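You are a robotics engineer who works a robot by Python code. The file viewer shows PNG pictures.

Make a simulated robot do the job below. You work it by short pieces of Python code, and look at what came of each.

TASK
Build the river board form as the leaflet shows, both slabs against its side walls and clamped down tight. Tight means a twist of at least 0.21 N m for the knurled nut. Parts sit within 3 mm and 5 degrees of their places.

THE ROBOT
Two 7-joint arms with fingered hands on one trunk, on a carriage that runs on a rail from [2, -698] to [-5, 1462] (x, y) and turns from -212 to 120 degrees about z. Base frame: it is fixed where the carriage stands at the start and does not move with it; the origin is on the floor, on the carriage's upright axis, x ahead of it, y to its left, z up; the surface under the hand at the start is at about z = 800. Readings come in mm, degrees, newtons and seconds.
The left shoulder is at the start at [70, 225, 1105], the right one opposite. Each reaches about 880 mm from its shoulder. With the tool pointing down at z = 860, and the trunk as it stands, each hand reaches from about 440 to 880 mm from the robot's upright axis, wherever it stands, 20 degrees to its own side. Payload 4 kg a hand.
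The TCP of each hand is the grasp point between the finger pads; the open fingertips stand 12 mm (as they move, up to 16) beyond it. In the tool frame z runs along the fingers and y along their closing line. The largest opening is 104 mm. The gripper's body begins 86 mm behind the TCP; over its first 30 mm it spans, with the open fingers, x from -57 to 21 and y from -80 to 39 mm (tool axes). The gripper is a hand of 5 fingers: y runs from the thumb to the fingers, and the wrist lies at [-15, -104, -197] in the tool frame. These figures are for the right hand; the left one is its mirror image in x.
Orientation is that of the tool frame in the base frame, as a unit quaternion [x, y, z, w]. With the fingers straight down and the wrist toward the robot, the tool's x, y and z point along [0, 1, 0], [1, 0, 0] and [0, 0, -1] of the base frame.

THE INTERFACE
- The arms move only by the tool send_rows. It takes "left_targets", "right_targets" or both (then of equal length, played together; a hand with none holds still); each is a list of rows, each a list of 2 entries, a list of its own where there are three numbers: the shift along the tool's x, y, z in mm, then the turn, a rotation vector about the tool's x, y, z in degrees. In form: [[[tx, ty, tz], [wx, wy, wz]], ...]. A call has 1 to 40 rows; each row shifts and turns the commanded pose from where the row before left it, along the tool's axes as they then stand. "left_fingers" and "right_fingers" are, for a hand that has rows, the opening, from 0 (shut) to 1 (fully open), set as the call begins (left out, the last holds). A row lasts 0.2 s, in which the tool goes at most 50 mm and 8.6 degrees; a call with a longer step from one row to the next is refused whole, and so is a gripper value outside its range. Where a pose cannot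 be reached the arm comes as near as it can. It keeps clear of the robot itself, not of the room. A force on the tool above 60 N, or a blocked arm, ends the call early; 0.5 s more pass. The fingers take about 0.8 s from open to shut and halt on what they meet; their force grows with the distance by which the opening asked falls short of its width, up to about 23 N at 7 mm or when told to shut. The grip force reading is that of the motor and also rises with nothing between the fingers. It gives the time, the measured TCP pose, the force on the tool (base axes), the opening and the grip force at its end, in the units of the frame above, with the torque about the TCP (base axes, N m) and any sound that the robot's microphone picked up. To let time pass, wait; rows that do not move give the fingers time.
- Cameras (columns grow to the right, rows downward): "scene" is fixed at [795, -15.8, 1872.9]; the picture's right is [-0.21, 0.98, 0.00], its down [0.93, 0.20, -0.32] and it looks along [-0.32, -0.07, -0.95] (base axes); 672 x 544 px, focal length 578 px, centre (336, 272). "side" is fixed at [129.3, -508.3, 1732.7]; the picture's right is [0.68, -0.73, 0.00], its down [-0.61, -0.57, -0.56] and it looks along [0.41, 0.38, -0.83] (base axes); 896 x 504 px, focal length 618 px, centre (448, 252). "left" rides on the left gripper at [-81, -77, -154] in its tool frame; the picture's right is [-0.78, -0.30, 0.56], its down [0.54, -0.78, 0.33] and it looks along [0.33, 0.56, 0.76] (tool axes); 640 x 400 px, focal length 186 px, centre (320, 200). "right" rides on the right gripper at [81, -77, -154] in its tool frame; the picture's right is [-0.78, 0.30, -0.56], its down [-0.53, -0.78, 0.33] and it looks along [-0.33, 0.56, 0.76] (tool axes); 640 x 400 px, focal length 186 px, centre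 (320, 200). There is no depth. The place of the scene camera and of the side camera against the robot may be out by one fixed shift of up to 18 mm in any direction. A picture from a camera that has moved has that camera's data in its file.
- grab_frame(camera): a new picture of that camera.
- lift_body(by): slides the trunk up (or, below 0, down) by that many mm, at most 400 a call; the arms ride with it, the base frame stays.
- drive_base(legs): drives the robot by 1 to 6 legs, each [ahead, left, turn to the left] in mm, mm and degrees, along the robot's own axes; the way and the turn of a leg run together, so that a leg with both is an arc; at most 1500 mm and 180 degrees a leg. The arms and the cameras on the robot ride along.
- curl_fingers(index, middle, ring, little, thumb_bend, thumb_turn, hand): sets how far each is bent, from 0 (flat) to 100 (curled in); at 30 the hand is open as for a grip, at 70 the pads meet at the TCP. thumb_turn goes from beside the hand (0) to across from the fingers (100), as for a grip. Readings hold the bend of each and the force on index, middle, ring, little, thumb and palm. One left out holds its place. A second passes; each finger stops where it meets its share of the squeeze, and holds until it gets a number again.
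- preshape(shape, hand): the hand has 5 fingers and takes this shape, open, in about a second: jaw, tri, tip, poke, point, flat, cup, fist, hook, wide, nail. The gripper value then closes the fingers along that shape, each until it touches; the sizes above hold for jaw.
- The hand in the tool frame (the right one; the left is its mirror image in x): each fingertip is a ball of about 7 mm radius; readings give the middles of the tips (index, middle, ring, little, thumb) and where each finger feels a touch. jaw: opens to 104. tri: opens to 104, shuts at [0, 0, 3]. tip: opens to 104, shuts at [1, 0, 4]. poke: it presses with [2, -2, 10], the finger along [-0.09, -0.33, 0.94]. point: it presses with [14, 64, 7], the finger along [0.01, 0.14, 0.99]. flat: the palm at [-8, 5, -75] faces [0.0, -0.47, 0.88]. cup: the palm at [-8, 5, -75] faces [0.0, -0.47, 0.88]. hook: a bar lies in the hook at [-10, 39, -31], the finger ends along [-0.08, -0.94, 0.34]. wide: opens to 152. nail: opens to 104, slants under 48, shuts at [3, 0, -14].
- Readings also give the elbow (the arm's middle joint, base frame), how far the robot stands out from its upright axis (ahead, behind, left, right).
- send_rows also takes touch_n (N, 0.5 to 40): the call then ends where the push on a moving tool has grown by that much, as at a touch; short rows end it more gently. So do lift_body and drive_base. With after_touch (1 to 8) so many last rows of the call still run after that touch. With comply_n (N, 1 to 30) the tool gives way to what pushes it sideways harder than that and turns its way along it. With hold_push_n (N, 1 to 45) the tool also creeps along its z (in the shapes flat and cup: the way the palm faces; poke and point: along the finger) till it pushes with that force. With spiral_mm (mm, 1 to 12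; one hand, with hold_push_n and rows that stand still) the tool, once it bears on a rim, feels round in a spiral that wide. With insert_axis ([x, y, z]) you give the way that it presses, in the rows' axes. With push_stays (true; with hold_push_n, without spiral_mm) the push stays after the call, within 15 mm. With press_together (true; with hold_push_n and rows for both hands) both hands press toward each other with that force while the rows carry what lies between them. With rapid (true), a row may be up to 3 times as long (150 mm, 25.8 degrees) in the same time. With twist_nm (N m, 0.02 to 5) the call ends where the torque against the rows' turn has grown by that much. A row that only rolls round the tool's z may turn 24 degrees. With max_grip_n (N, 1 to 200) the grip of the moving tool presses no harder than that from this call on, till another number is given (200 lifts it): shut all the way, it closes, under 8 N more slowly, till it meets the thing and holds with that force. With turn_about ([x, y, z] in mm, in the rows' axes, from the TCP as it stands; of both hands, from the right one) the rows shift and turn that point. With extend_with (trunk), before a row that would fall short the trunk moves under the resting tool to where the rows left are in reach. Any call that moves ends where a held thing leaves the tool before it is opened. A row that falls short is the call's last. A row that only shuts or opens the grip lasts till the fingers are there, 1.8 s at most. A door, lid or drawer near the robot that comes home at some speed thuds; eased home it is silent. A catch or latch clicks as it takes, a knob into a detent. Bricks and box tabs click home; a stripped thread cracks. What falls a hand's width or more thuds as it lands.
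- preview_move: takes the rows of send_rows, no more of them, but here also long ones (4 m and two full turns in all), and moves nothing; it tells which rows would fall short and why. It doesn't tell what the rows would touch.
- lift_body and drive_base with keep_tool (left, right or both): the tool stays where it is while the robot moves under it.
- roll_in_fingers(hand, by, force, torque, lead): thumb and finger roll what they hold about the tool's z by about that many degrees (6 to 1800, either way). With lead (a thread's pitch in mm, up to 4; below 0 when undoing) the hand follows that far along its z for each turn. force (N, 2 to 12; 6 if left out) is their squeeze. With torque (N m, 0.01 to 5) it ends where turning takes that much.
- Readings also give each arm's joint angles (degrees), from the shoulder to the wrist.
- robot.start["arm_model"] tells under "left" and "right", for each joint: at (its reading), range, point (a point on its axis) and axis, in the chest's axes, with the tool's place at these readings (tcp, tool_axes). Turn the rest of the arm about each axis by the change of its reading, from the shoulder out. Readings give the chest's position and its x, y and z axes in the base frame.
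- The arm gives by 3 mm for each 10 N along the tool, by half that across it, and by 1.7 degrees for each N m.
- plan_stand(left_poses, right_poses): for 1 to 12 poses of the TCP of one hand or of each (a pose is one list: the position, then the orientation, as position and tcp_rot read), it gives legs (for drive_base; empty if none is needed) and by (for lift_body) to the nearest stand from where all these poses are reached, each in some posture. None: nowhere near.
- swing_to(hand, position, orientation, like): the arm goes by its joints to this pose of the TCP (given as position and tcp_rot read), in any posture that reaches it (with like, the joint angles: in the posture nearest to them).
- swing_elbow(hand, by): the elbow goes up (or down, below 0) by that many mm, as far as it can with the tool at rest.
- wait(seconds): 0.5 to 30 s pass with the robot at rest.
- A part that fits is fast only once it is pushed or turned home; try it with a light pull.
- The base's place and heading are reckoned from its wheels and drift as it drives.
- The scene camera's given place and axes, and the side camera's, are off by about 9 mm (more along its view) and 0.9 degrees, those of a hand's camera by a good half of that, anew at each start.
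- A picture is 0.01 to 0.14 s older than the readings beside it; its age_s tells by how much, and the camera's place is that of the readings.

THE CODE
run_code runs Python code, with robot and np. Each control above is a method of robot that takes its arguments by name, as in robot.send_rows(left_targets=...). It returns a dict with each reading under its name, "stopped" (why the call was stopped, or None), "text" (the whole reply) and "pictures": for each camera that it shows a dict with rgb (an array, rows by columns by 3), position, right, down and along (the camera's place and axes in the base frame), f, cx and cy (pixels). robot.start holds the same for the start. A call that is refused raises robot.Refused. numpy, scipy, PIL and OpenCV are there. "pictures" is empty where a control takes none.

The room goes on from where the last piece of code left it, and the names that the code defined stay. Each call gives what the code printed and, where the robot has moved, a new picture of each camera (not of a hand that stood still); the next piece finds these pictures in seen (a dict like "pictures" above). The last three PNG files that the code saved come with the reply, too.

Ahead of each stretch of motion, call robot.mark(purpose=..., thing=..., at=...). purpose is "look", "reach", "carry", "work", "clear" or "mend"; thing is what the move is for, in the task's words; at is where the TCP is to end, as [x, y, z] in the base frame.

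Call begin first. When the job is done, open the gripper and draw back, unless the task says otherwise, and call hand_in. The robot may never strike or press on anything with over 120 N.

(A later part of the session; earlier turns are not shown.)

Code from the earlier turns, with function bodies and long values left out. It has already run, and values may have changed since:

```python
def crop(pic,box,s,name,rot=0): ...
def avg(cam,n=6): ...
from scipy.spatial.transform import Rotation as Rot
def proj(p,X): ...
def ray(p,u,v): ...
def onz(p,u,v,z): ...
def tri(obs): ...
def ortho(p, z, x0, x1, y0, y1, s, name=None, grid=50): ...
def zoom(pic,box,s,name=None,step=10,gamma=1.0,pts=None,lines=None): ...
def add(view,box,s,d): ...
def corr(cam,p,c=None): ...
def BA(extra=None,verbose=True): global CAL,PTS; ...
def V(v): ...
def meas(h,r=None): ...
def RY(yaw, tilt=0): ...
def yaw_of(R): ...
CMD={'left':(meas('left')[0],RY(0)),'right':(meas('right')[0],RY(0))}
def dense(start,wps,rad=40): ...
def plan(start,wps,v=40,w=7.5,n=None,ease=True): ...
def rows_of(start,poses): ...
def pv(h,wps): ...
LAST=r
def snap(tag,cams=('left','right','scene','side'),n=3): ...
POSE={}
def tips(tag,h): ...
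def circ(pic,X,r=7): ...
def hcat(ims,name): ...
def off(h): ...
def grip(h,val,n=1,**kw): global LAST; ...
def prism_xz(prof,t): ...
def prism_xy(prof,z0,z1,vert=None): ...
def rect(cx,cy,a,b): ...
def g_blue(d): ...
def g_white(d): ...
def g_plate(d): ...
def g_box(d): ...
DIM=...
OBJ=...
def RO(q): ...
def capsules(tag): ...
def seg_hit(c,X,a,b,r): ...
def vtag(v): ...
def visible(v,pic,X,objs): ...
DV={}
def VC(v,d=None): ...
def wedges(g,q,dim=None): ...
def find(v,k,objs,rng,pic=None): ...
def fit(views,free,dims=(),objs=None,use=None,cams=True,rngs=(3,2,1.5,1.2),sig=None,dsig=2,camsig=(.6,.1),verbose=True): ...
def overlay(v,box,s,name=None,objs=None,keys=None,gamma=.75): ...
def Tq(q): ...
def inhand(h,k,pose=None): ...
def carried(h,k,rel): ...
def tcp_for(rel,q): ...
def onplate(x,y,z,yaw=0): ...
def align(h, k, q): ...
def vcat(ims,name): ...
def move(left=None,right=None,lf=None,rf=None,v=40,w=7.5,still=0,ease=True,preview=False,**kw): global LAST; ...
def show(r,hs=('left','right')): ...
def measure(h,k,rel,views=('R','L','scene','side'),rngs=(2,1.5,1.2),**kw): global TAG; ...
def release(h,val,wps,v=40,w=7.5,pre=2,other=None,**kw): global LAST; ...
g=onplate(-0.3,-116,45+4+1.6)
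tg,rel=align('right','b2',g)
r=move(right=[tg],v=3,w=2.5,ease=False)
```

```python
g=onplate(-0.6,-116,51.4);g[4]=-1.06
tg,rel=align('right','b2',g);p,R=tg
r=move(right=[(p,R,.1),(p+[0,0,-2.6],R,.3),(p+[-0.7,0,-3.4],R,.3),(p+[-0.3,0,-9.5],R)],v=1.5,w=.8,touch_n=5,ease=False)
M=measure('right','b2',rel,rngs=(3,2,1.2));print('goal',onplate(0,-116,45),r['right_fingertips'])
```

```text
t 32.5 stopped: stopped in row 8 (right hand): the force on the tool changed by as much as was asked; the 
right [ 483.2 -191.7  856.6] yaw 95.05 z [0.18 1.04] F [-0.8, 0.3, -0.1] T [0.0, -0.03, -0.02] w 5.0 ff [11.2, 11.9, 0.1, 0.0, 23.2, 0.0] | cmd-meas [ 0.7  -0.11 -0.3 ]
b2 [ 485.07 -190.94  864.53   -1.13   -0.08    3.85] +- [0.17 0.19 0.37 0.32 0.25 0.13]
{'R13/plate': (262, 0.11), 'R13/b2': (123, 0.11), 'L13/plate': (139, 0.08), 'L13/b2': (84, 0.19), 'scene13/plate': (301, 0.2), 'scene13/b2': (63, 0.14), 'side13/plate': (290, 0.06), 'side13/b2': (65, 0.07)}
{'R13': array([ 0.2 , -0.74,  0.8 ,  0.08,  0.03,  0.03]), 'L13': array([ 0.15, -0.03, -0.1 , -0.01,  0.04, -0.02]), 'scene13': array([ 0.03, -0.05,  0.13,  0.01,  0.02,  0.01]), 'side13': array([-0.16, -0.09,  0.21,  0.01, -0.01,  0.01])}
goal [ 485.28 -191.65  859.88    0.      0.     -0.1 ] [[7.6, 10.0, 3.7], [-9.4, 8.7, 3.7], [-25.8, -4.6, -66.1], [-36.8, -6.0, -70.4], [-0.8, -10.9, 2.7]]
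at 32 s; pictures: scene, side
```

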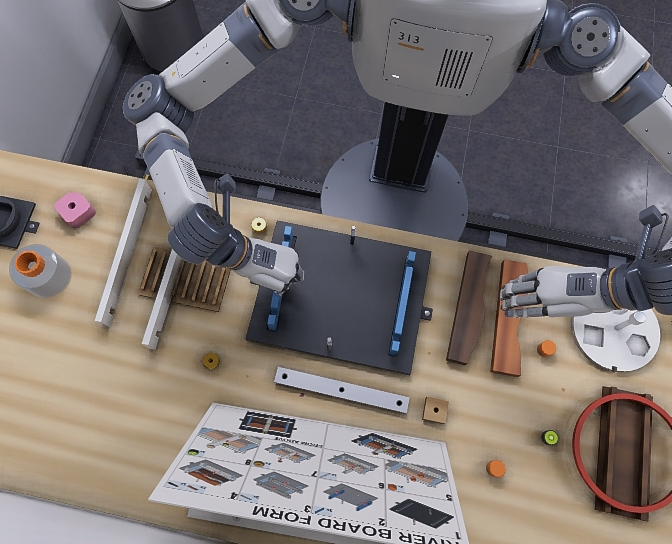

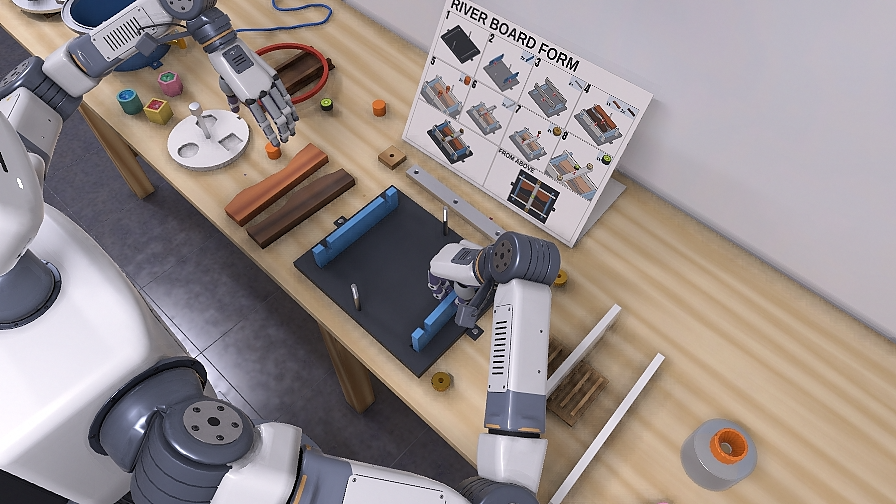

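```python
g=onplate(-0.2,-116,50.8)
tg,rel=align('right','b2',g);p,R=CMD['right']
r=release('right',0.083,[(p+[0,0,1.3],R,.3),tg],v=2,w=2,pre=2)
M=measure('right','b2',rel,rngs=(5,3,2,1.2));print('goal',onplate(0,-116,45),r['right_fingertips'],r['right_bend'])
```

```text
t 34.4 stopped: 
right [ 483.5 -192.9  857.5] yaw 90.70 z [0.45 2.06] F [-0.3, 0.2, 0.1] T [0.03, 0.0, 0.03] w 8.8 ff [2.1, 3.0, 0.0, 0.0, 5.2, 0.1] | cmd-meas [ 0.35  0.67 -0.06]
b2 [ 484.38 -192.44  864.47   -0.04   -0.05    2.61] +- [0.17 0.19 0.37 0.34 0.26 0.13]
{'R14/plate': (263, 0.12), 'R14/b2': (117, 0.14), 'L14/plate': (143, 0.1), 'L14/b2': (88, 0.17), 'scene14/plate': (304, 0.2), 'scene14/b2': (70, 0.13), 'side14/plate': (288, 0.06), 'side14/b2': (61, 0.08)}
{'R14': array([ 0.37, -0.89,  1.15,  0.04,  0.05,  0.03]), 'L14': array([ 0.11, -0.09, -0.05, -0.02,  0.04, -0.01]), 'scene14': array([ 0.04, -0.04,  0.11,  0.01,  0.02,  0.01]), 'side14': array([-0.16, -0.07,  0.18,  0.01, -0.01,  0.02])}
goal [ 485.28 -191.65  859.88    0.      0.     -0.1 ] [[7.6, 10.0, 3.7], [-7.8, 10.1, 3.2], [-24.4, -6.8, -61.5], [-35.8, -8.1, -66.4], [0.4, -12.5, 2.7]] [68.0, 67.0, 99.0, 99.0, 66.0, 100.0]
at 34 s; pictures: scene, right, side
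```

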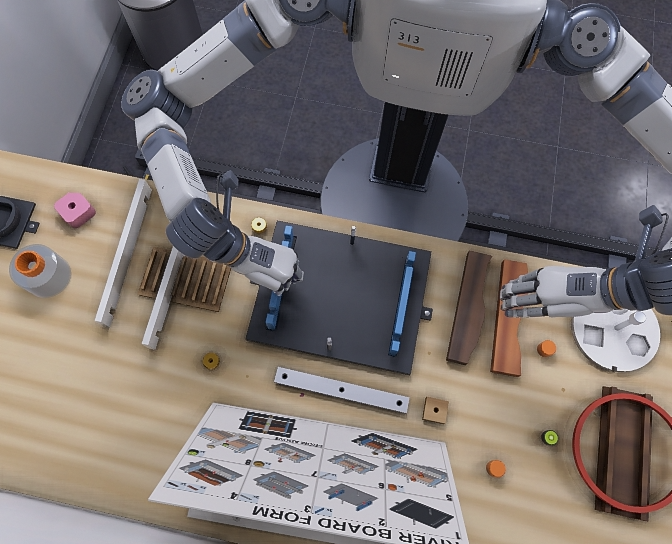

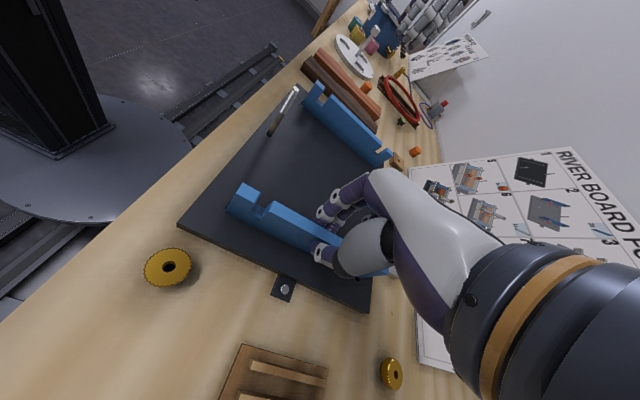

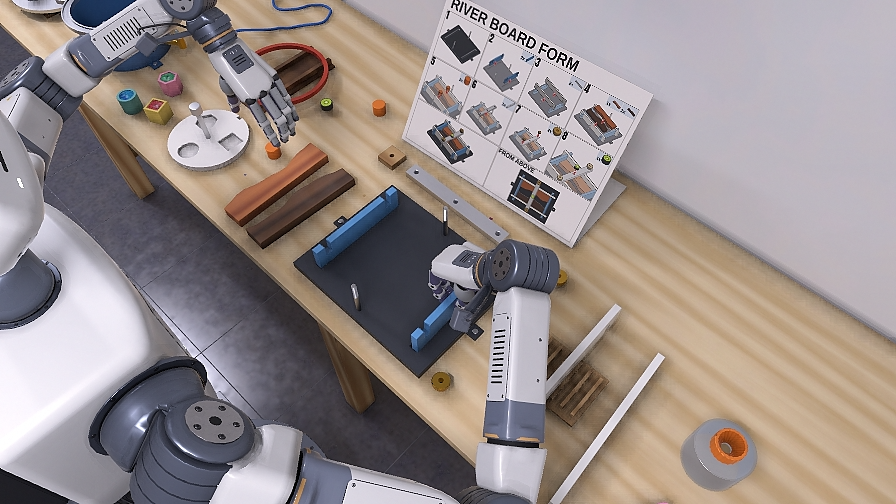

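```python
rel=inhand('right','b2');p,R=CMD['right']
r=move(right=[(p+[0.6,0.8,2.2],Rot.from_euler('z',-0.7,degrees=True)*R)],v=1.5,ease=False,still=1)
M=measure('right','b2',rel,rngs=(5,3,2,1.2));print('goal',onplate(0,-116,45),r['right_fingertips'],r['right_bend'])
```

```text
t 35.5 stopped: 
right [ 484.5 -192.5  859.4] yaw 90.12 z [0.34 2.06] F [-0.3, -0.6, -1.6] T [-0.01, -0.01, -0.02] w 8.9 ff [0.7, 0.8, 0.0, 0.0, 1.6, 0.0] | cmd-meas [-0.05  1.07  0.24]
b2 [ 485.38 -192.37  866.38    0.14   -1.02    0.27] +- [0.16 0.19 0.36 0.36 0.23 0.13]
{'R15/plate': (288, 0.13), 'R15/b2': (120, 0.14), 'L15/plate': (137, 0.1), 'L15/b2': (81, 0.15), 'scene15/plate': (318, 0.24), 'scene15/b2': (74, 0.15), 'side15/plate': (302, 0.08), 'side15/b2': (63, 0.15)}
{'R15': array([-0.23, -0.95,  0.47,  0.03, -0.01,  0.09]), 'L15': array([ 0.11, -0.11, -0.03, -0.01,  0.04,  0.01]), 'scene15': array([ 0.07, -0.01,  0.18,  0.01,  0.02, -0.01]), 'side15': array([-0.02, -0.04,  0.07,  0.01, -0.01, -0.01])}
goal [ 485.28 -191.65  859.88    0.      0.     -0.1 ] [[9.5, 10.9, 3.4], [-9.6, 11.0, 3.9], [-24.9, -6.0, -60.0], [-36.5, -7.0, -66.1], [-1.1, -14.6, 2.4]] [67.0, 67.0, 98.0, 99.0, 65.0, 100.0]
at 35 s; pictures: scene, side
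```

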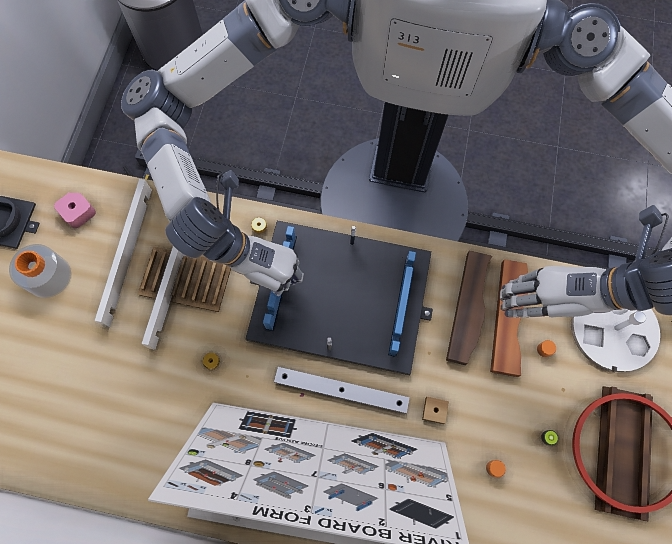

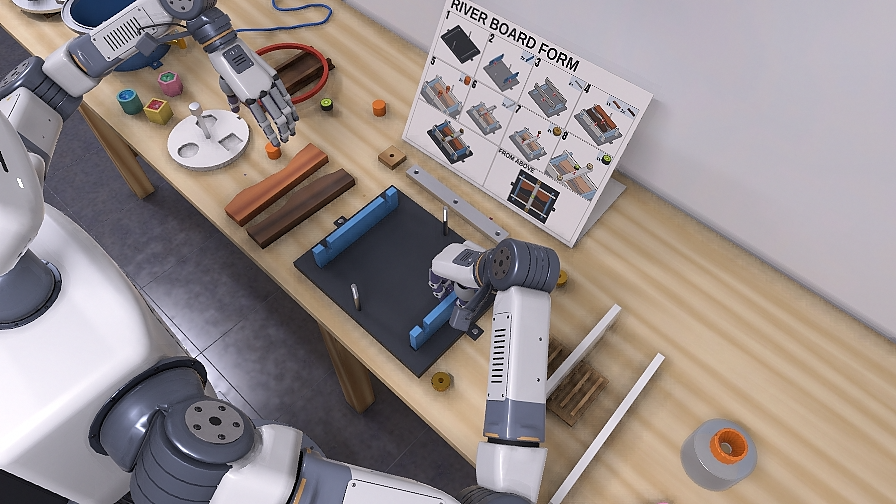

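```python
DIM['blue'][2]=49.6;DIM['plate'][6]=4.6
rel=inhand('right','b2');p,R=CMD['right'];R2=Rot.from_euler('z',-0.35,degrees=True)*R;p=p+[-0.2,0.85,0]
r=move(right=[(p,R2,.1),(p+[0,0,-1.8],R2,.3),(p+[-1.0,0,-2.4],R2,.3),(p+[-0.5,0,-7],R2)],v=1.2,w=.8,touch_n=4,ease=False)
M=measure('right','b2',rel,rngs=(3,2,1.2));print('goal',onplate(0,-116,45),r['right_fingertips'])
```

```text
t 37.4 stopped: 
right [ 482.8 -190.   853.3] yaw 89.78 z [0.58 2.06] F [-0.9, -0.2, 2.2] T [-0.03, -0.03, -0.02] w 7.9 ff [0.7, 0.8, 0.1, 0.1, 1.8, 0.0] | cmd-meas [ 0.95 -0.58 -0.66]
b2 [ 483.91 -191.12  862.23    0.41    1.12   -0.11] +- [0.18 0.19 0.4  0.29 0.27 0.14]
{'R16/plate': (298, 0.14), 'R16/b2': (126, 0.12), 'L16/plate': (126, 0.08), 'L16/b2': (57, 0.11), 'scene16/plate': (296, 0.2), 'scene16/b2': (54, 0.12), 'side16/plate': (295, 0.06), 'side16/b2': (60, 0.09)}
{'R16': array([-0.27, -0.85,  0.07,  0.11, -0.03,  0.05]), 'L16': array([ 0.19,  0.03, -0.19,  0.02,  0.02, -0.01]), 'scene16': array([ 0.03, -0.04,  0.14,  0.01,  0.02,  0.02]), 'side16': array([-0.13, -0.05,  0.11,  0.01, -0.01,  0.02])}
goal [ 485.28 -191.65  859.88    0.      0.     -0.1 ] [[9.5, 10.9, 3.4], [-7.9, 9.7, 3.0], [-24.6, -6.4, -58.3], [-35.4, -7.7, -65.6], [-1.1, -14.6, 2.4]]
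at 37 s; pictures: scene, right, side
```

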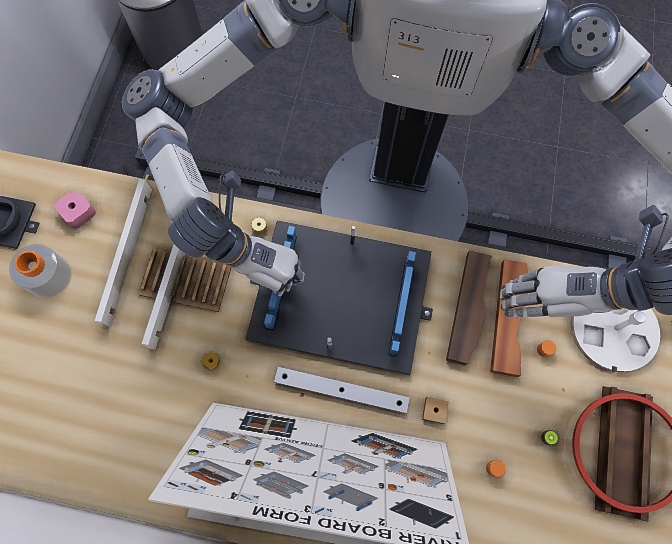

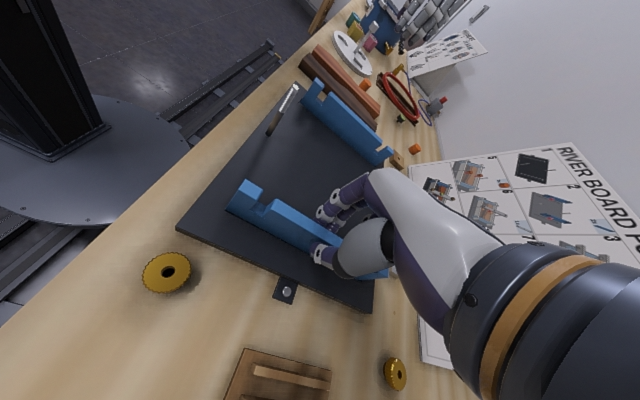

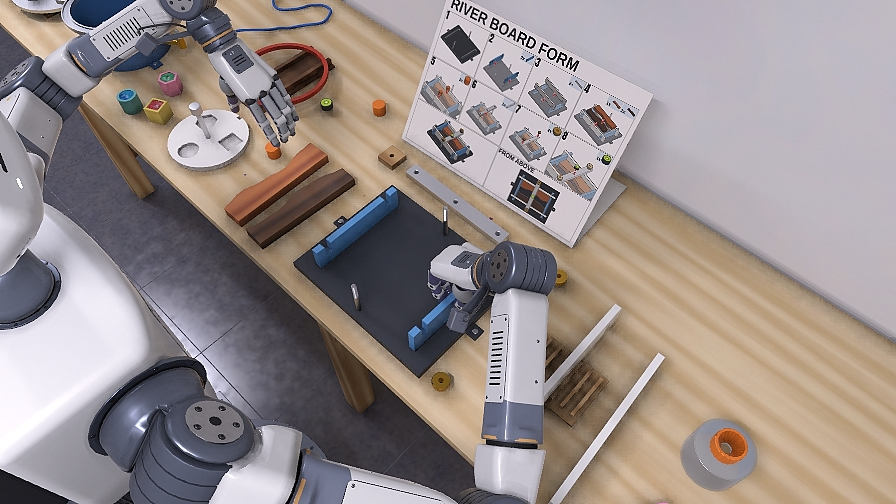

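```python
rel=inhand('right','b2');p,R=CMD['right']
r=move(right=[(p+[3.2,-0.3,0.6],R,.3),(p+[2.6,-0.3,-2.2],R)],v=1.6,touch_n=5,ease=False)
M=measure('right','b2',rel,rngs=(3,2,1.2));print('goal',onplate(0,-116,45),r['right_fingertips'])
```

```text
t 38.7 stopped: 
right [ 487.  -190.9  850.5] yaw 89.78 z [0.58 2.06] F [-0.6, -0.5, 0.6] T [0.01, 0.0, -0.02] w 9.1 ff [0.3, 0.8, 0.0, 0.0, 1.3, 0.0] | cmd-meas [-0.65  0.02 -0.06]
b2 [ 485.38 -191.61  860.3    -0.27   -0.03   -0.32] +- [0.16 0.19 0.4  0.47 0.25 0.13]
{'R17/plate': (295, 0.14), 'R17/b2': (104, 0.14), 'L17/plate': (152, 0.08), 'L17/b2': (56, 0.14), 'scene17/plate': (319, 0.23), 'scene17/b2': (66, 0.12), 'side17/plate': (298, 0.07), 'side17/b2': (51, 0.09)}
{'R17': array([-0.37, -0.8 ,  0.54,  0.03, -0.02,  0.12]), 'L17': array([ 0.13, -0.01, -0.11,  0.02,  0.03, -0.01]), 'scene17': array([ 0.06, -0.03,  0.18,  0.01,  0.02,  0.  ]), 'side17': array([-0.18, -0.09,  0.2 ,  0.01, -0.01,  0.02])}
goal [ 485.28 -191.65  859.88    0.      0.     -0.1 ] [[9.6, 10.5, 4.5], [-7.7, 10.0, 4.7], [-25.0, -7.5, -56.9], [-36.5, -7.2, -62.3], [-1.1, -14.6, 2.4]]
at 39 s; pictures: scene, right, side
```

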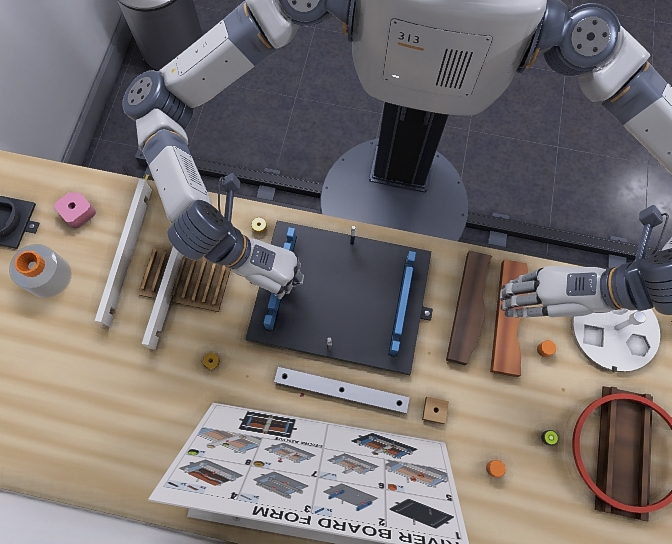

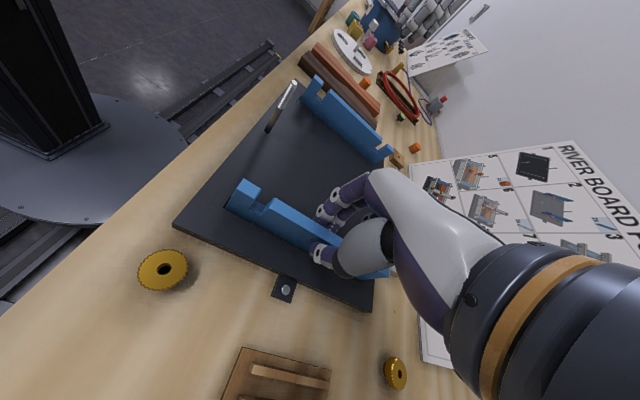

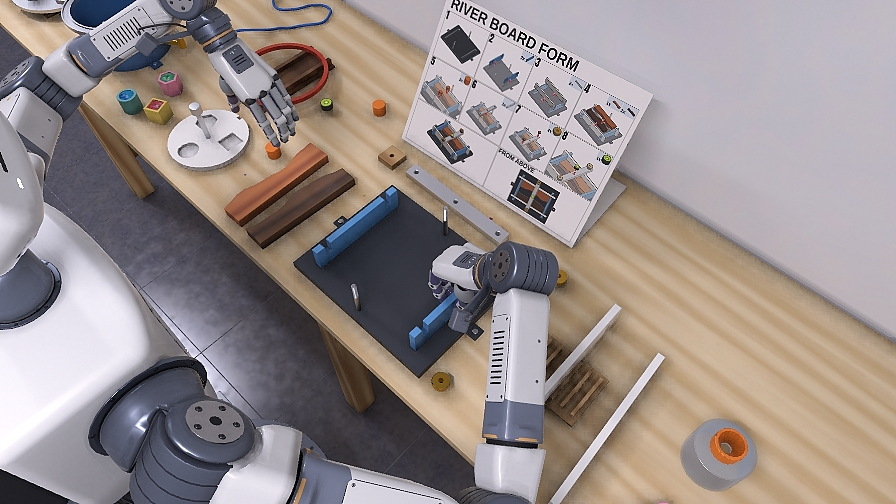

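```python
def toolpt(v,h,u,w,x):
    p,R=POSE[vtag(v)][h];pic=V(v);c=R.inv().apply(pic['position']-p);d=R.inv().apply(ray(pic,u,w));return c+d*(x-c[0])/d[0]
print('grip: PIP',toolpt('R4','right',190+868/6,150+274/6,18),'DIP',toolpt('R4','right',190+778/6,150+367/6,17),'IP',toolpt('R4','right',190+776/6,150+592/6,9))
print('open26: PIP',toolpt('R1','right',337,189.1,18),'DIP',toolpt('R1','right',322.4,204.1,17),'IP',toolpt('R1','right',316.1,260,9))
print('open104 L: PIP',toolpt('L1','left',260+258/8,155+190/8,-16),'DIP',toolpt('L1','left',260+350/8,155+233/8,-15),'IP',toolpt('L1','left',260+548/8,155+1030/8,-9))
# thumb's dark knuckle band, its middle and ends
for uv in [(190+890/6,150+640/6),(190+880/6,150+540/6),(190+930/6,150+740/6)]: print(toolpt('R4','right',*uv,0))
zoom(V('L6'),(200,20,400,220),6,'a.png',gamma=.7)
zoom(V('side17'),(400,220,560,370),7,'b.png',gamma=.7)
```

```text
grip: PIP [ 18.    29.95 -31.71] DIP [17.   20.34 -8.76] IP [  9.   -19.3  -16.82]
open26: PIP [ 18.    37.48 -32.31] DIP [17.   28.67 -9.53] IP [  9.   -30.39 -17.24]
open104 L: PIP [-16.    42.96 -35.78] DIP [-15.    48.48 -14.27] IP [ -9.   -54.63 -18.58]
[  0.   -25.14 -35.47]
[  0.    -8.16 -27.06]
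[  0.   -39.47 -48.28]
at 39 s; pictures: a.png, b.png
```

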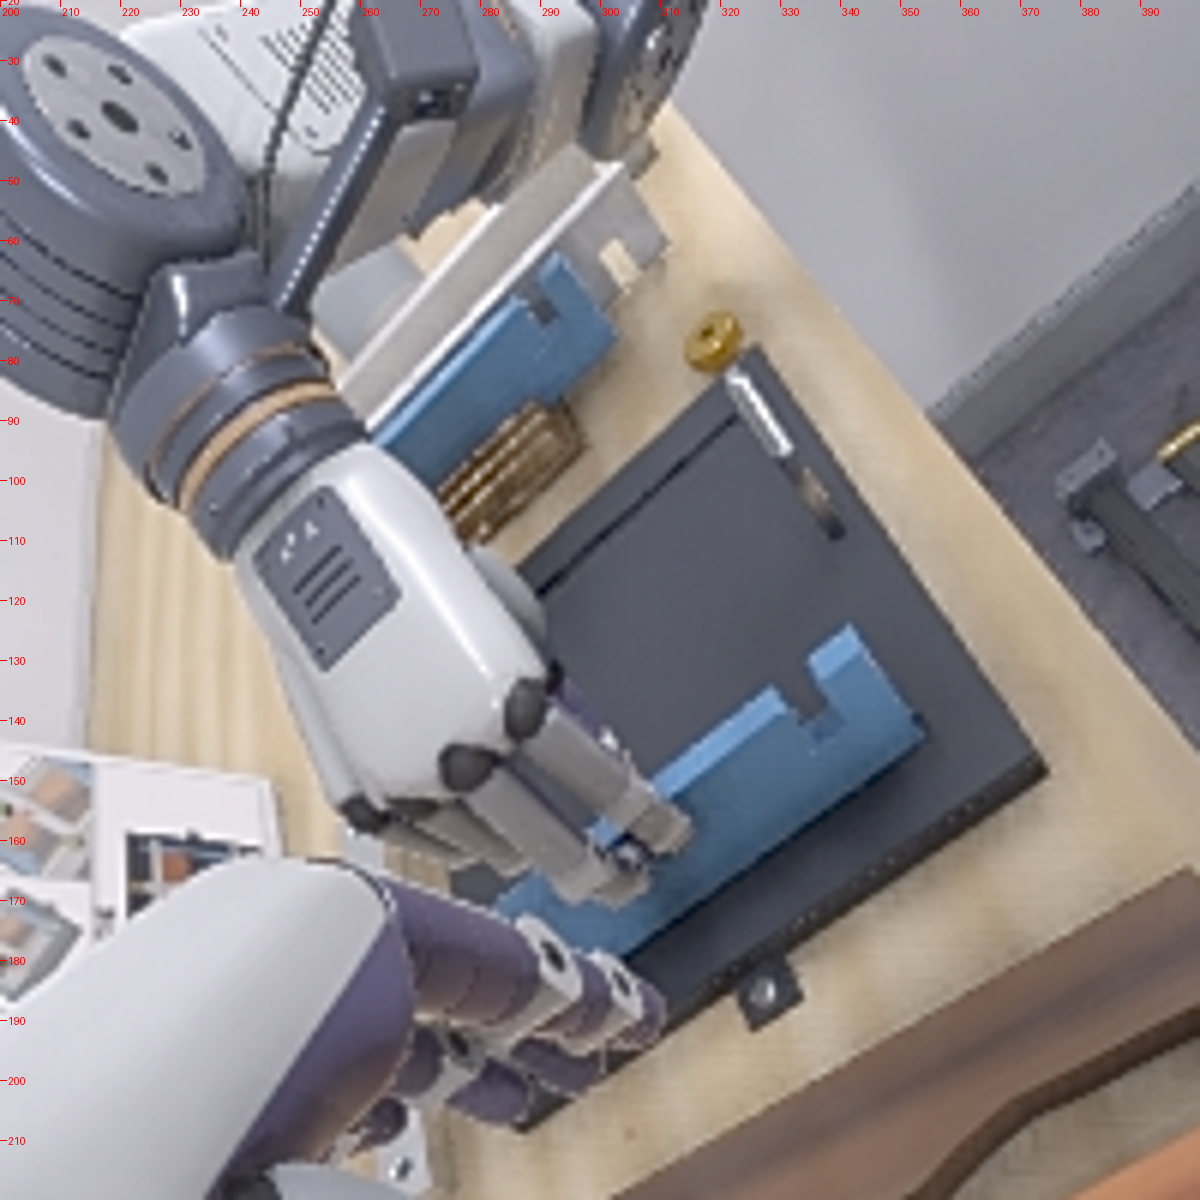

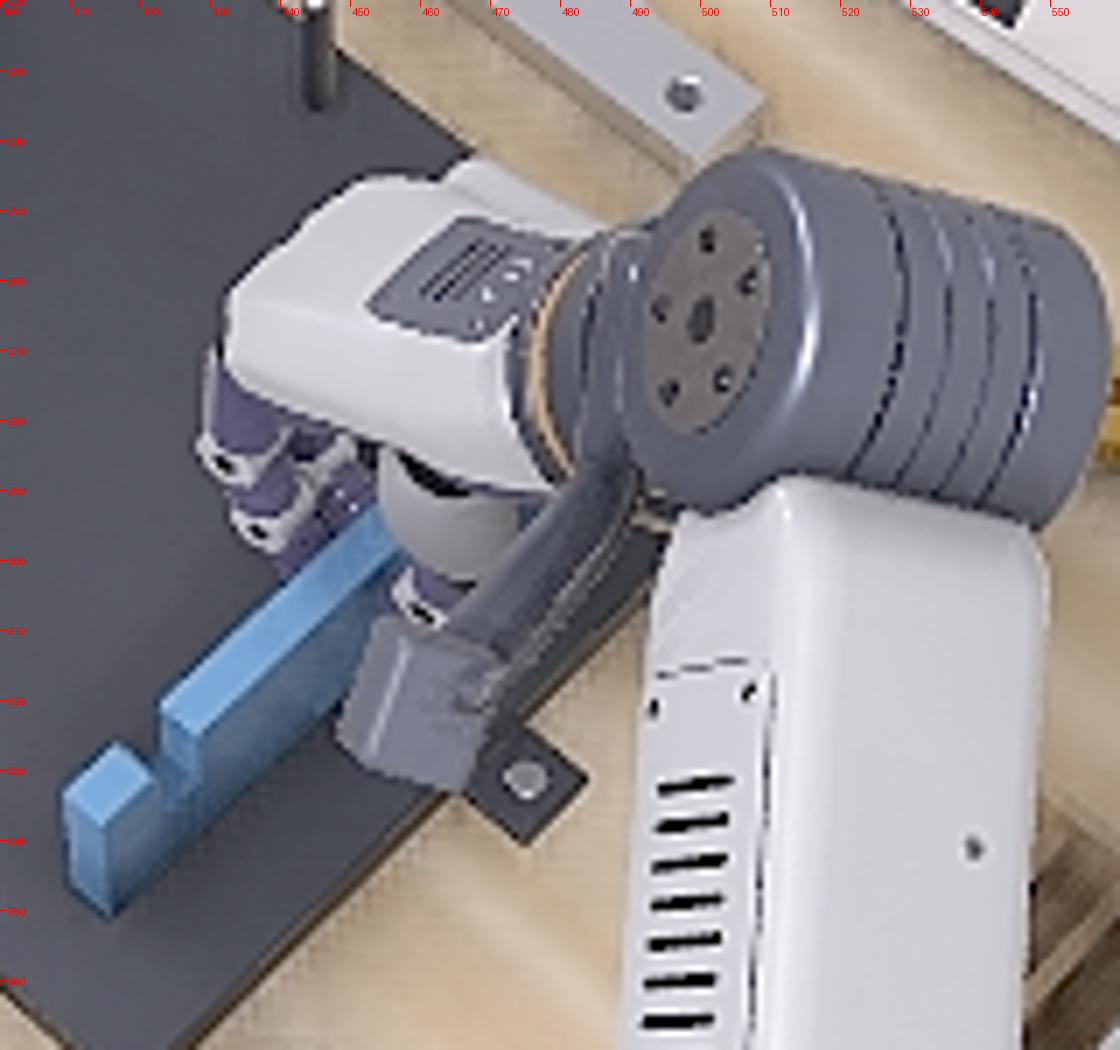

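```python
print('bottle cap',tri([(V('scene'),30,263),(V('side'),729,443)]))
print('pink',tri([(V('scene1'),72,205),(V('R0'),175+1165/8,170+1150/8)]))
OBJ['b2'][1][3:5]=0
robot.mark(purpose='reach',thing='first white side wall',at=[541,-396,843])
p,R=CMD['right']
r=release('right',0.24,[(p+[0,0,48],R,25),([540.7,-395.3,903],RY(90),30),([540.7,-395.3,862],RY(89.9),5),([540.7,-395.3,843],RY(89.9))],v=35)
M=measure('right',['w1','b2'],None,rngs=(2,1.2));print(r['right_fingertips'])
```

```text
bottle cap (array([ 564.96, -633.29,  881.05]), [array([-0.3,  0. ]), array([-0.4, -0. ])])
pink (array([ 424.07, -625.32,  834.37]), [array([0., 0.]), array([0., 0.])])
t 42.5 stopped: 
right [ 540.8 -395.6  839.7] yaw 90.00 z [0. 0.] F [-0.3, -0.3, -0.2] T [0.01, 0.01, -0.02] w 24.5 ff [0.0, 0.0, 0.1, 0.0, 0.0, 0.0] | cmd-meas [-0.1  0.3  3.3]
w1 [ 514.89 -395.82  851.23   -0.1    -0.17   -0.07] +- [0.26 0.14 0.3  0.19 0.13 0.06]
b2 [ 485.73 -191.65  860.16   -0.71   -0.05   -0.35] +- [0.18 0.14 0.18 0.33 0.14 0.11]
{'R18/plate': (241, 0.11), 'R18/w1': (229, 0.08), 'R18/b2': (159, 0.19), 'L18/plate': (151, 0.1), 'L18/w1': (98, 0.27), 'L18/b2': (70, 0.14), 'scene18/plate': (362, 0.27), 'scene18/w1': (144, 0.07), 'scene18/b2': (129, 0.11), 'side18/plate': (418, 0.07), 'side18/w1': (140, 0.07), 'side18/b2': (124, 0.07)}
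{'R18': array([-0.16,  0.16,  0.7 , -0.1 , -0.02,  0.04]), 'L18': array([ 0.11, -0.15, -0.15, -0.01,  0.04, -0.03]), 'scene18': array([-0.04, -0.  , -0.02,  0.01,  0.02, -0.  ]), 'side18': array([-0.21, -0.11,  0.2 ,  0.01, -0.01,  0.02])}
[[9.2, 19.4, 4.5], [-8.2, 18.8, 4.0], [-24.3, -6.5, -55.5], [-36.7, -8.3, -61.9], [0.1, -20.7, 2.6]]
at 43 s; pictures: scene, right, side
```

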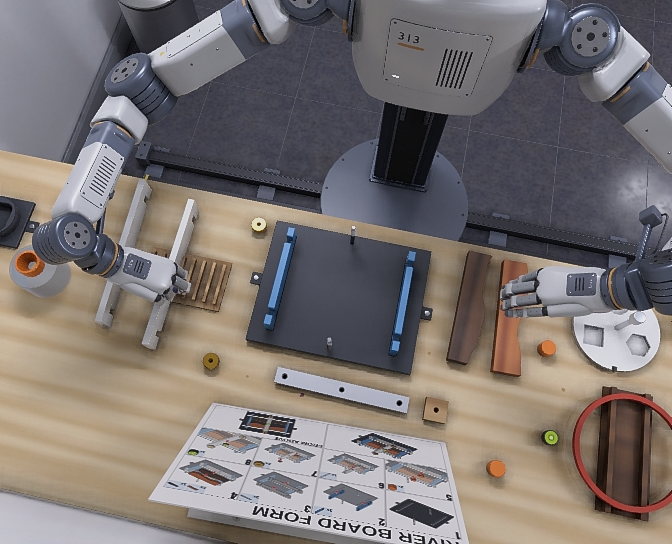

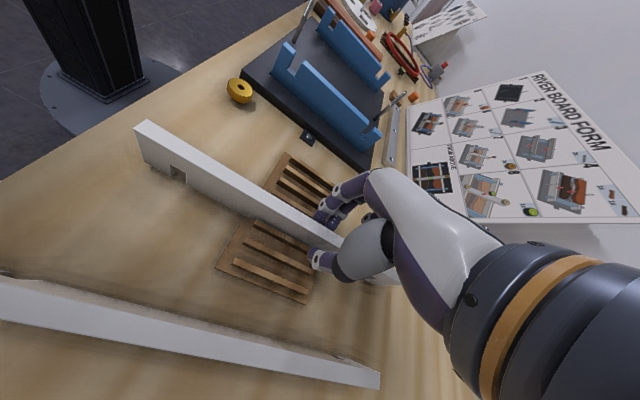

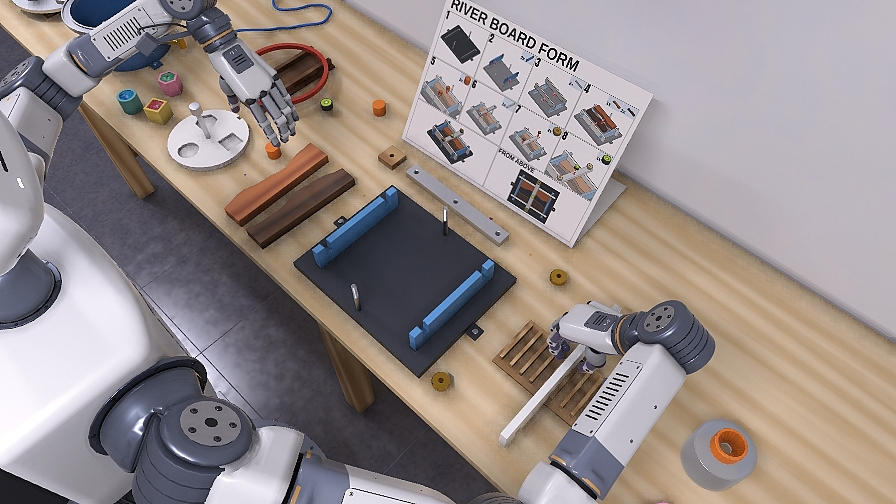

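```python
CMD['right']=(CMD['right'][0]+[0,0,-2.3],CMD['right'][1])
r=grip('right',0.0,max_grip_n=12)
OBJ['b2'][1][3:5]=0
rel=inhand('right','w1')
robot.mark(purpose='carry',thing='first white side wall',at=[556,-102,922])
r=move(right=[([540.7,-395.3,925],RY(90),40),([552,-220,968],RY(30),60),([556.3,-101.7,968],RY(0),30),([556.3,-101.7,922],RY(0))],v=35,w=6.5)
M=measure('right','w1',rel,rngs=(6,4,3,2,1.2),use=['plate','b1','b2','w1']);print('goal',onplate(71,0,45,-90),r['right_fingertips'])
overlay('R%d'%TAG,(60,40,460,400),3.5,'a.png',keys=['plate','b2','b1','w1']);
```

```text
t 44.0 stopped: 
right [ 540.6 -395.6  840.2] yaw 89.89 z [0. 0.] F [1.3, -0.5, 0.3] T [0.02, 0.05, -0.02] w 7.9 ff [5.7, 5.0, 0.0, 0.0, 10.6, 0.1] | cmd-meas [0.1 0.3 0.5]
[[9.1, 12.0, 4.6], [-8.3, 12.3, 4.4], [-23.9, -6.8, -60.2], [-36.0, -8.4, -66.5], [0.6, -10.6, 2.9]]
t 48.5 stopped: 
right [ 555.8 -101.9  922.3] yaw 0.00 z [ 0.16 -0.16] F [-1.1, -0.2, -0.8] T [-0.02, 0.0, -0.01] w 10.0 ff [5.5, 5.1, 0.0, 0.0, 10.6, 0.0] | cmd-meas [ 0.5  0.2 -0.3]
w1 [556.64 -76.28 931.57  -1.72  -5.36 -89.85] +- [0.17 0.21 0.34 0.15 0.13 0.06]
{'R19/plate': (240, 0.21), 'R19/b1': (265, 0.08), 'R19/b2': (83, 0.14), 'R19/w1': (230, 0.1), 'L19/plate': (141, 0.11), 'L19/b1': (56, 0.17), 'L19/b2': (68, 0.13), 'L19/w1': (52, 0.15), 'scene19/plate': (259, 0.24), 'scene19/b1': (84, 0.11), 'scene19/b2': (45, 0.11), 'scene19/w1': (150, 0.13), 'side19/plate': (215, 0.06), 'side19/b1': (70, 0.08), 'side19/b2': (19, 0.18), 'side19/w1': (61, 0.11)}
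{'R19': array([-0.02,  0.12,  0.59,  0.06,  0.  ,  0.12]), 'L19': array([-0.04,  0.09, -0.38,  0.  ,  0.03, -0.01]), 'scene19': array([-0.11,  0.06,  0.19,  0.01,  0.02,  0.01]), 'side19': array([-0.1 ,  0.  ,  0.21,  0.01, -0.01,  0.01])}
goal [556.48 -75.77 859.88   0.     0.   -90.1 ] [[8.3, 11.0, 2.9], [-8.9, 10.8, 2.2], [-25.2, -3.8, -64.8], [-36.9, -4.7, -70.4], [-1.8, -10.9, 2.4]]
at 49 s; pictures: scene, right, side, a.png
```

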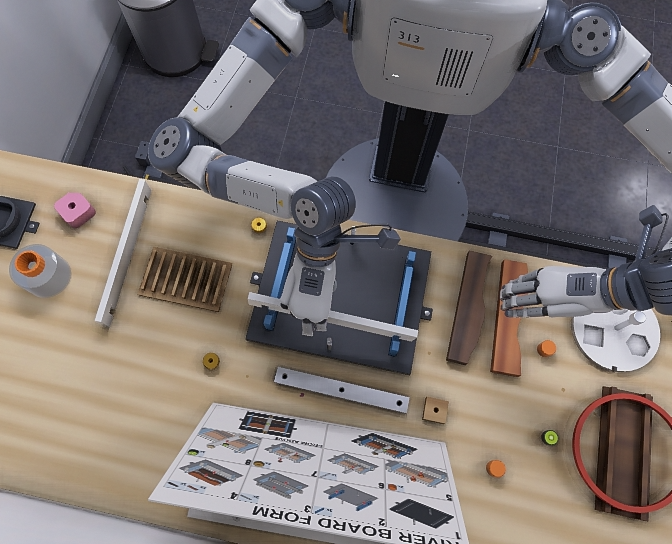

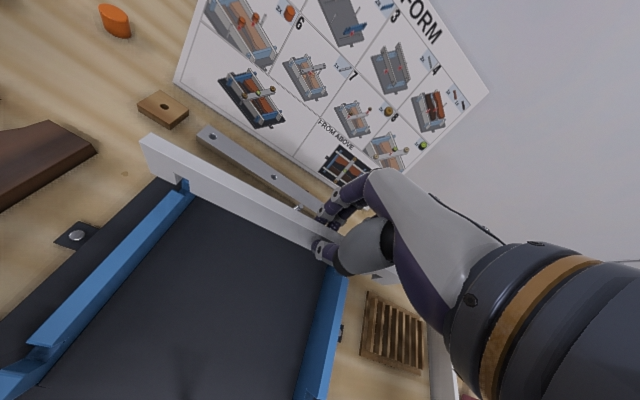

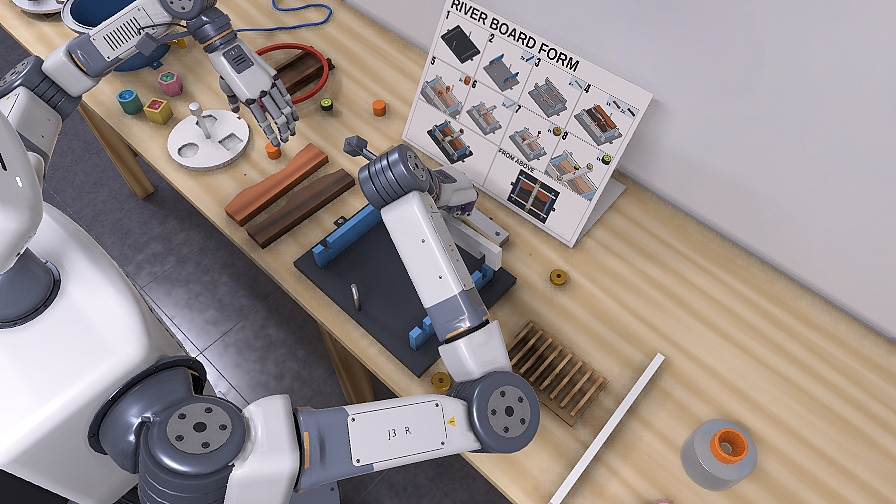

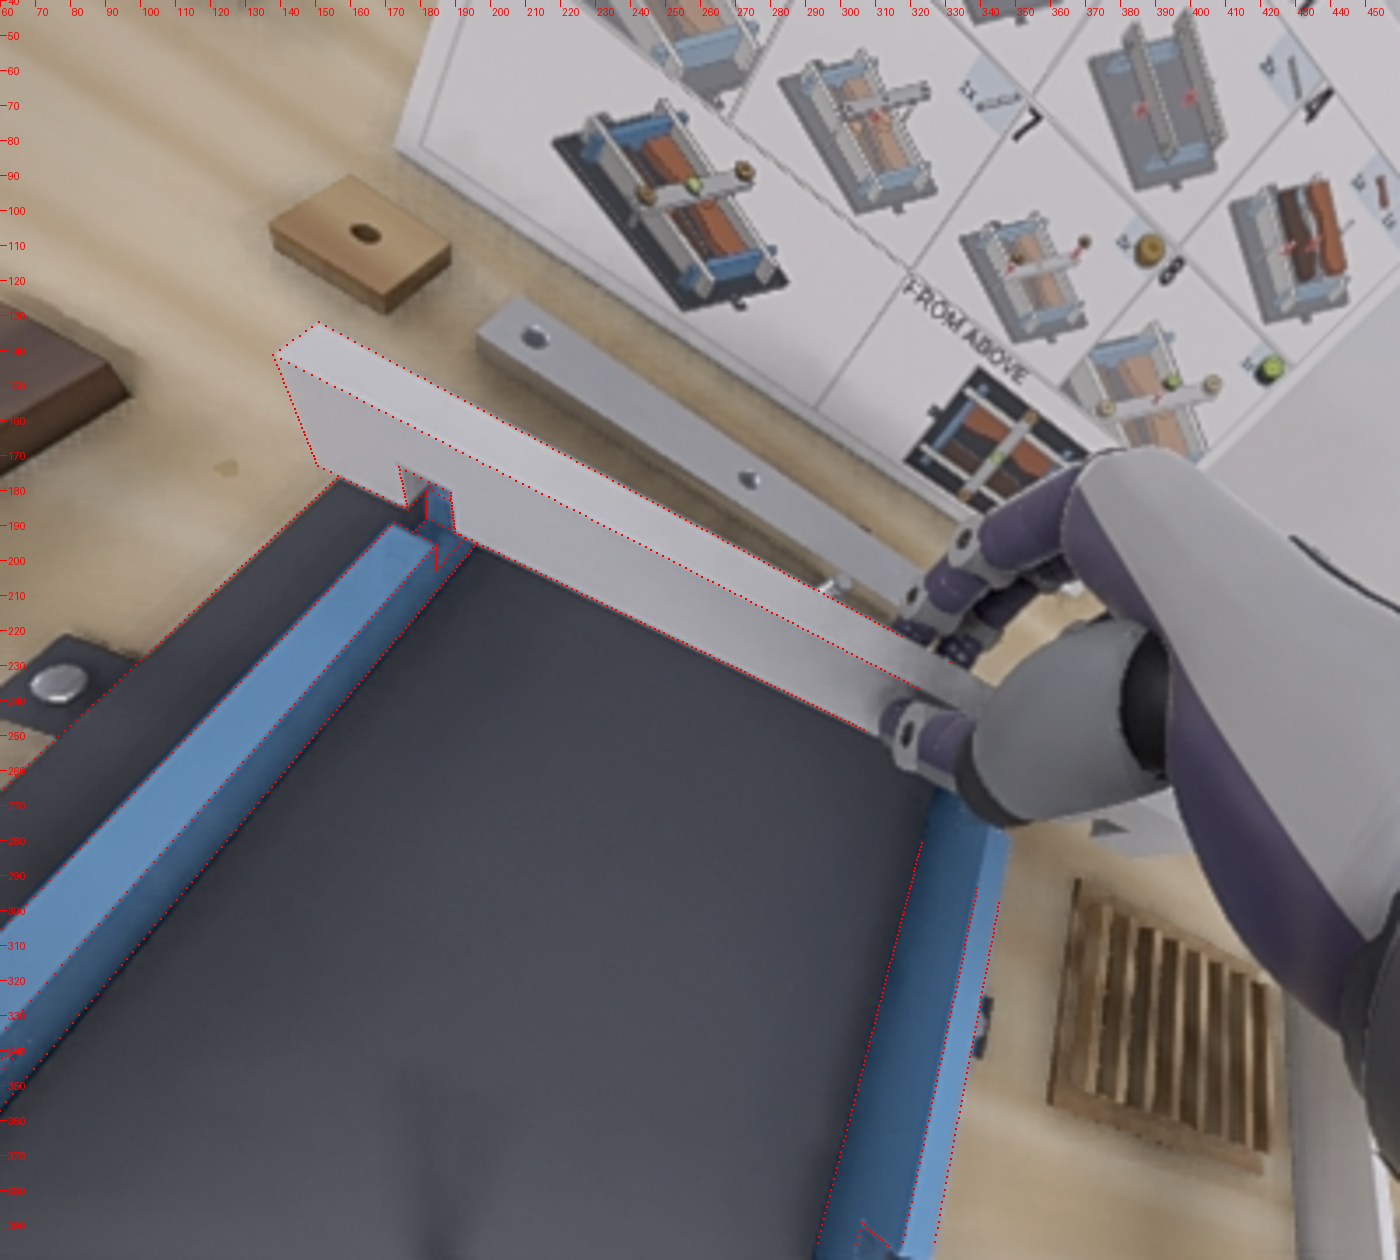

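```python
def notchgoal(s):
    P=[OBJ[k][1][:3]+RO(OBJ[k][1]).apply([s*71.0,0,0]) for k in('b1','b2')];d=P[1]-P[0]
    return np.array([*((P[0]+P[1])/2),0,0,np.degrees(np.arctan2(d[1],d[0]))])
G=notchgoal(1);print(G)
g=G+[0,0,47,0,0,0]
tg,rel=align('right','w1',g)
r=move(right=[tg],v=8,w=1.8)
USE=['plate','b1','b2']
M=measure('right','w1',rel,rngs=(4,3,2,1.2),use=USE+['w1']);print('goal',G,r['right_fingertips'])
```

```text
[556.38 -76.12 860.09   0.     0.   -89.83]
t 50.1 stopped: 
right [ 556.8 -101.   896.6] yaw -0.00 z [1.78 5.5 ] F [-0.8, 0.2, -1.5] T [-0.02, 0.0, 0.0] w 10.0 ff [5.5, 5.0, 0.0, 0.0, 10.6, 0.1] | cmd-meas [-0.41  0.44 -1.46]
w1 [557.26 -76.6  907.53   0.06  -0.24 -89.77] +- [0.18 0.22 0.33 0.15 0.13 0.06]
{'R20/plate': (253, 0.18), 'R20/b1': (254, 0.09), 'R20/b2': (68, 0.17), 'R20/w1': (229, 0.08), 'L20/plate': (138, 0.11), 'L20/b1': (56, 0.17), 'L20/b2': (55, 0.12), 'L20/w1': (44, 0.14), 'scene20/plate': (246, 0.23), 'scene20/b1': (86, 0.12), 'scene20/b2': (35, 0.14), 'scene20/w1': (147, 0.1), 'side20/plate': (221, 0.06), 'side20/b1': (71, 0.08), 'side20/b2': (13, 0.2), 'side20/w1': (58, 0.1)}
{'R20': array([ 0.43,  0.89,  1.58,  0.08, -0.  ,  0.05]), 'L20': array([ 0.05,  0.09, -0.36,  0.  ,  0.03, -0.01]), 'scene20': array([-0.09,  0.08,  0.16,  0.01,  0.02,  0.02]), 'side20': array([-0.1 ,  0.05,  0.37,  0.01, -0.01,  0.03])}
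goal [556.38 -76.12 860.09   0.     0.   -89.83] [[8.3, 11.0, 2.9], [-8.9, 10.8, 2.2], [-25.2, -3.8, -64.8], [-36.9, -4.7, -70.4], [-1.8, -10.9, 2.4]]
at 50 s; pictures: scene, right, side
```

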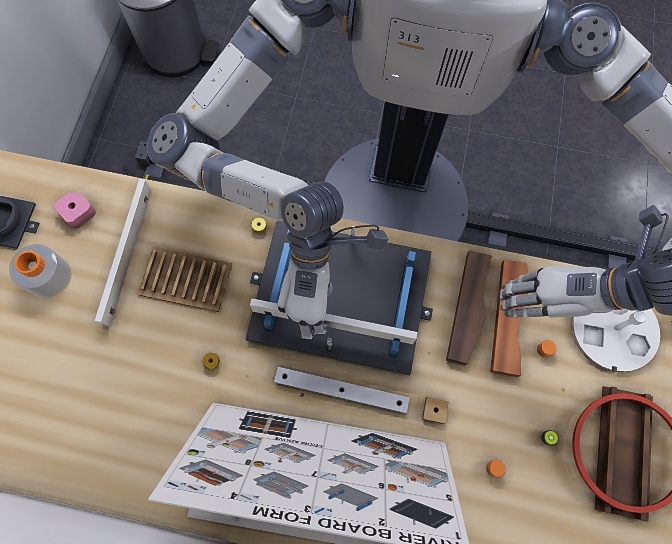

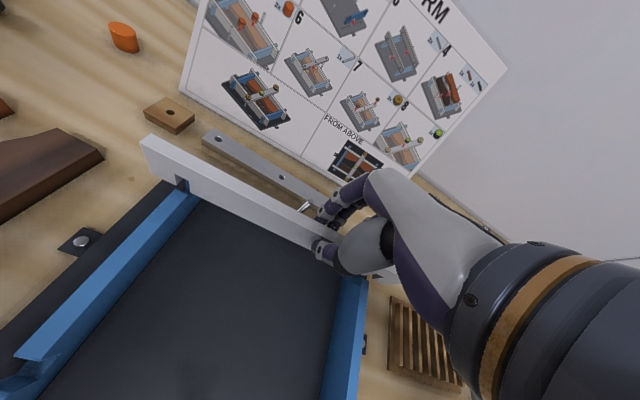

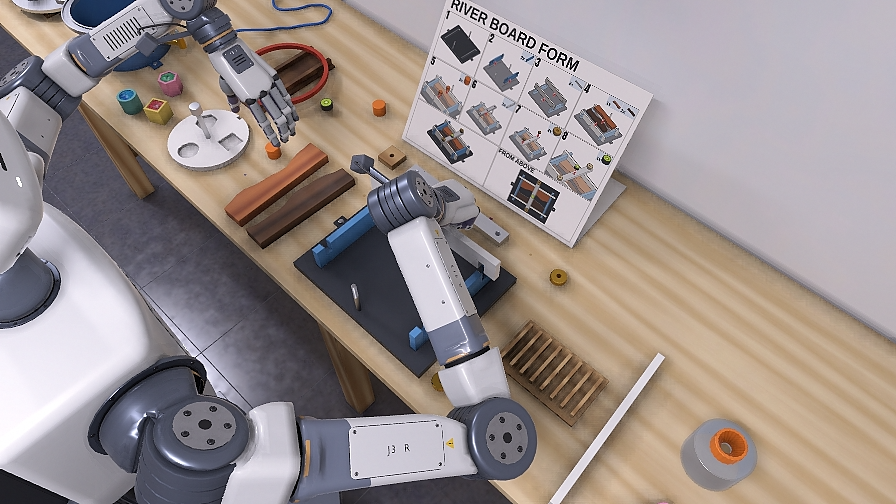

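```python
tg,rel=align('right','w1',G+[0,0,46.5,0,0,0]);p,R=tg
r=move(right=[(p,R,.3),(p+[0,0,-22],R)],v=4,w=1,touch_n=3,ease=False)
M=measure('right','w1',rel,rngs=(3,2,1.2),use=USE+['w1']);print('goal',G,r['right_fingertips'])
```

```text
t 51.7 stopped: 
right [ 555.7 -101.1  873.2] yaw -0.00 z [1.78 5.5 ] F [0.3, -0.2, -2.1] T [-0.04, 0.0, -0.01] w 9.8 ff [5.1, 4.8, 0.1, 0.1, 10.0, 0.0] | cmd-meas [-0.23  1.07 -1.1 ]
w1 [556.38 -76.95 884.24   0.32  -0.9  -89.83] +- [0.18 0.24 0.35 0.15 0.14 0.07]
{'R21/plate': (304, 0.12), 'R21/b1': (254, 0.12), 'R21/b2': (58, 0.17), 'R21/w1': (214, 0.11), 'L21/plate': (136, 0.11), 'L21/b1': (56, 0.16), 'L21/b2': (46, 0.16), 'L21/w1': (33, 0.13), 'scene21/plate': (239, 0.2), 'scene21/b1': (88, 0.12), 'scene21/b2': (30, 0.15), 'scene21/w1': (139, 0.11), 'side21/plate': (234, 0.06), 'side21/b1': (72, 0.08), 'side21/b2': (11, 0.2), 'side21/w1': (58, 0.07)}
{'R21': array([-0.34,  0.92,  1.04,  0.06, -0.04,  0.09]), 'L21': array([ 0.07,  0.08, -0.29, -0.01,  0.02, -0.02]), 'scene21': array([-0.08,  0.06,  0.25,  0.01,  0.02,  0.  ]), 'side21': array([-0.08, -0.02,  0.26,  0.01, -0.01,  0.01])}
goal [556.38 -76.12 860.09   0.     0.   -89.83] [[8.3, 11.0, 2.9], [-8.9, 10.8, 2.2], [-25.2, -3.8, -64.8], [-36.9, -4.7, -70.4], [-0.6, -10.8, 2.4]]
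at 52 s; pictures: scene, right, side
```

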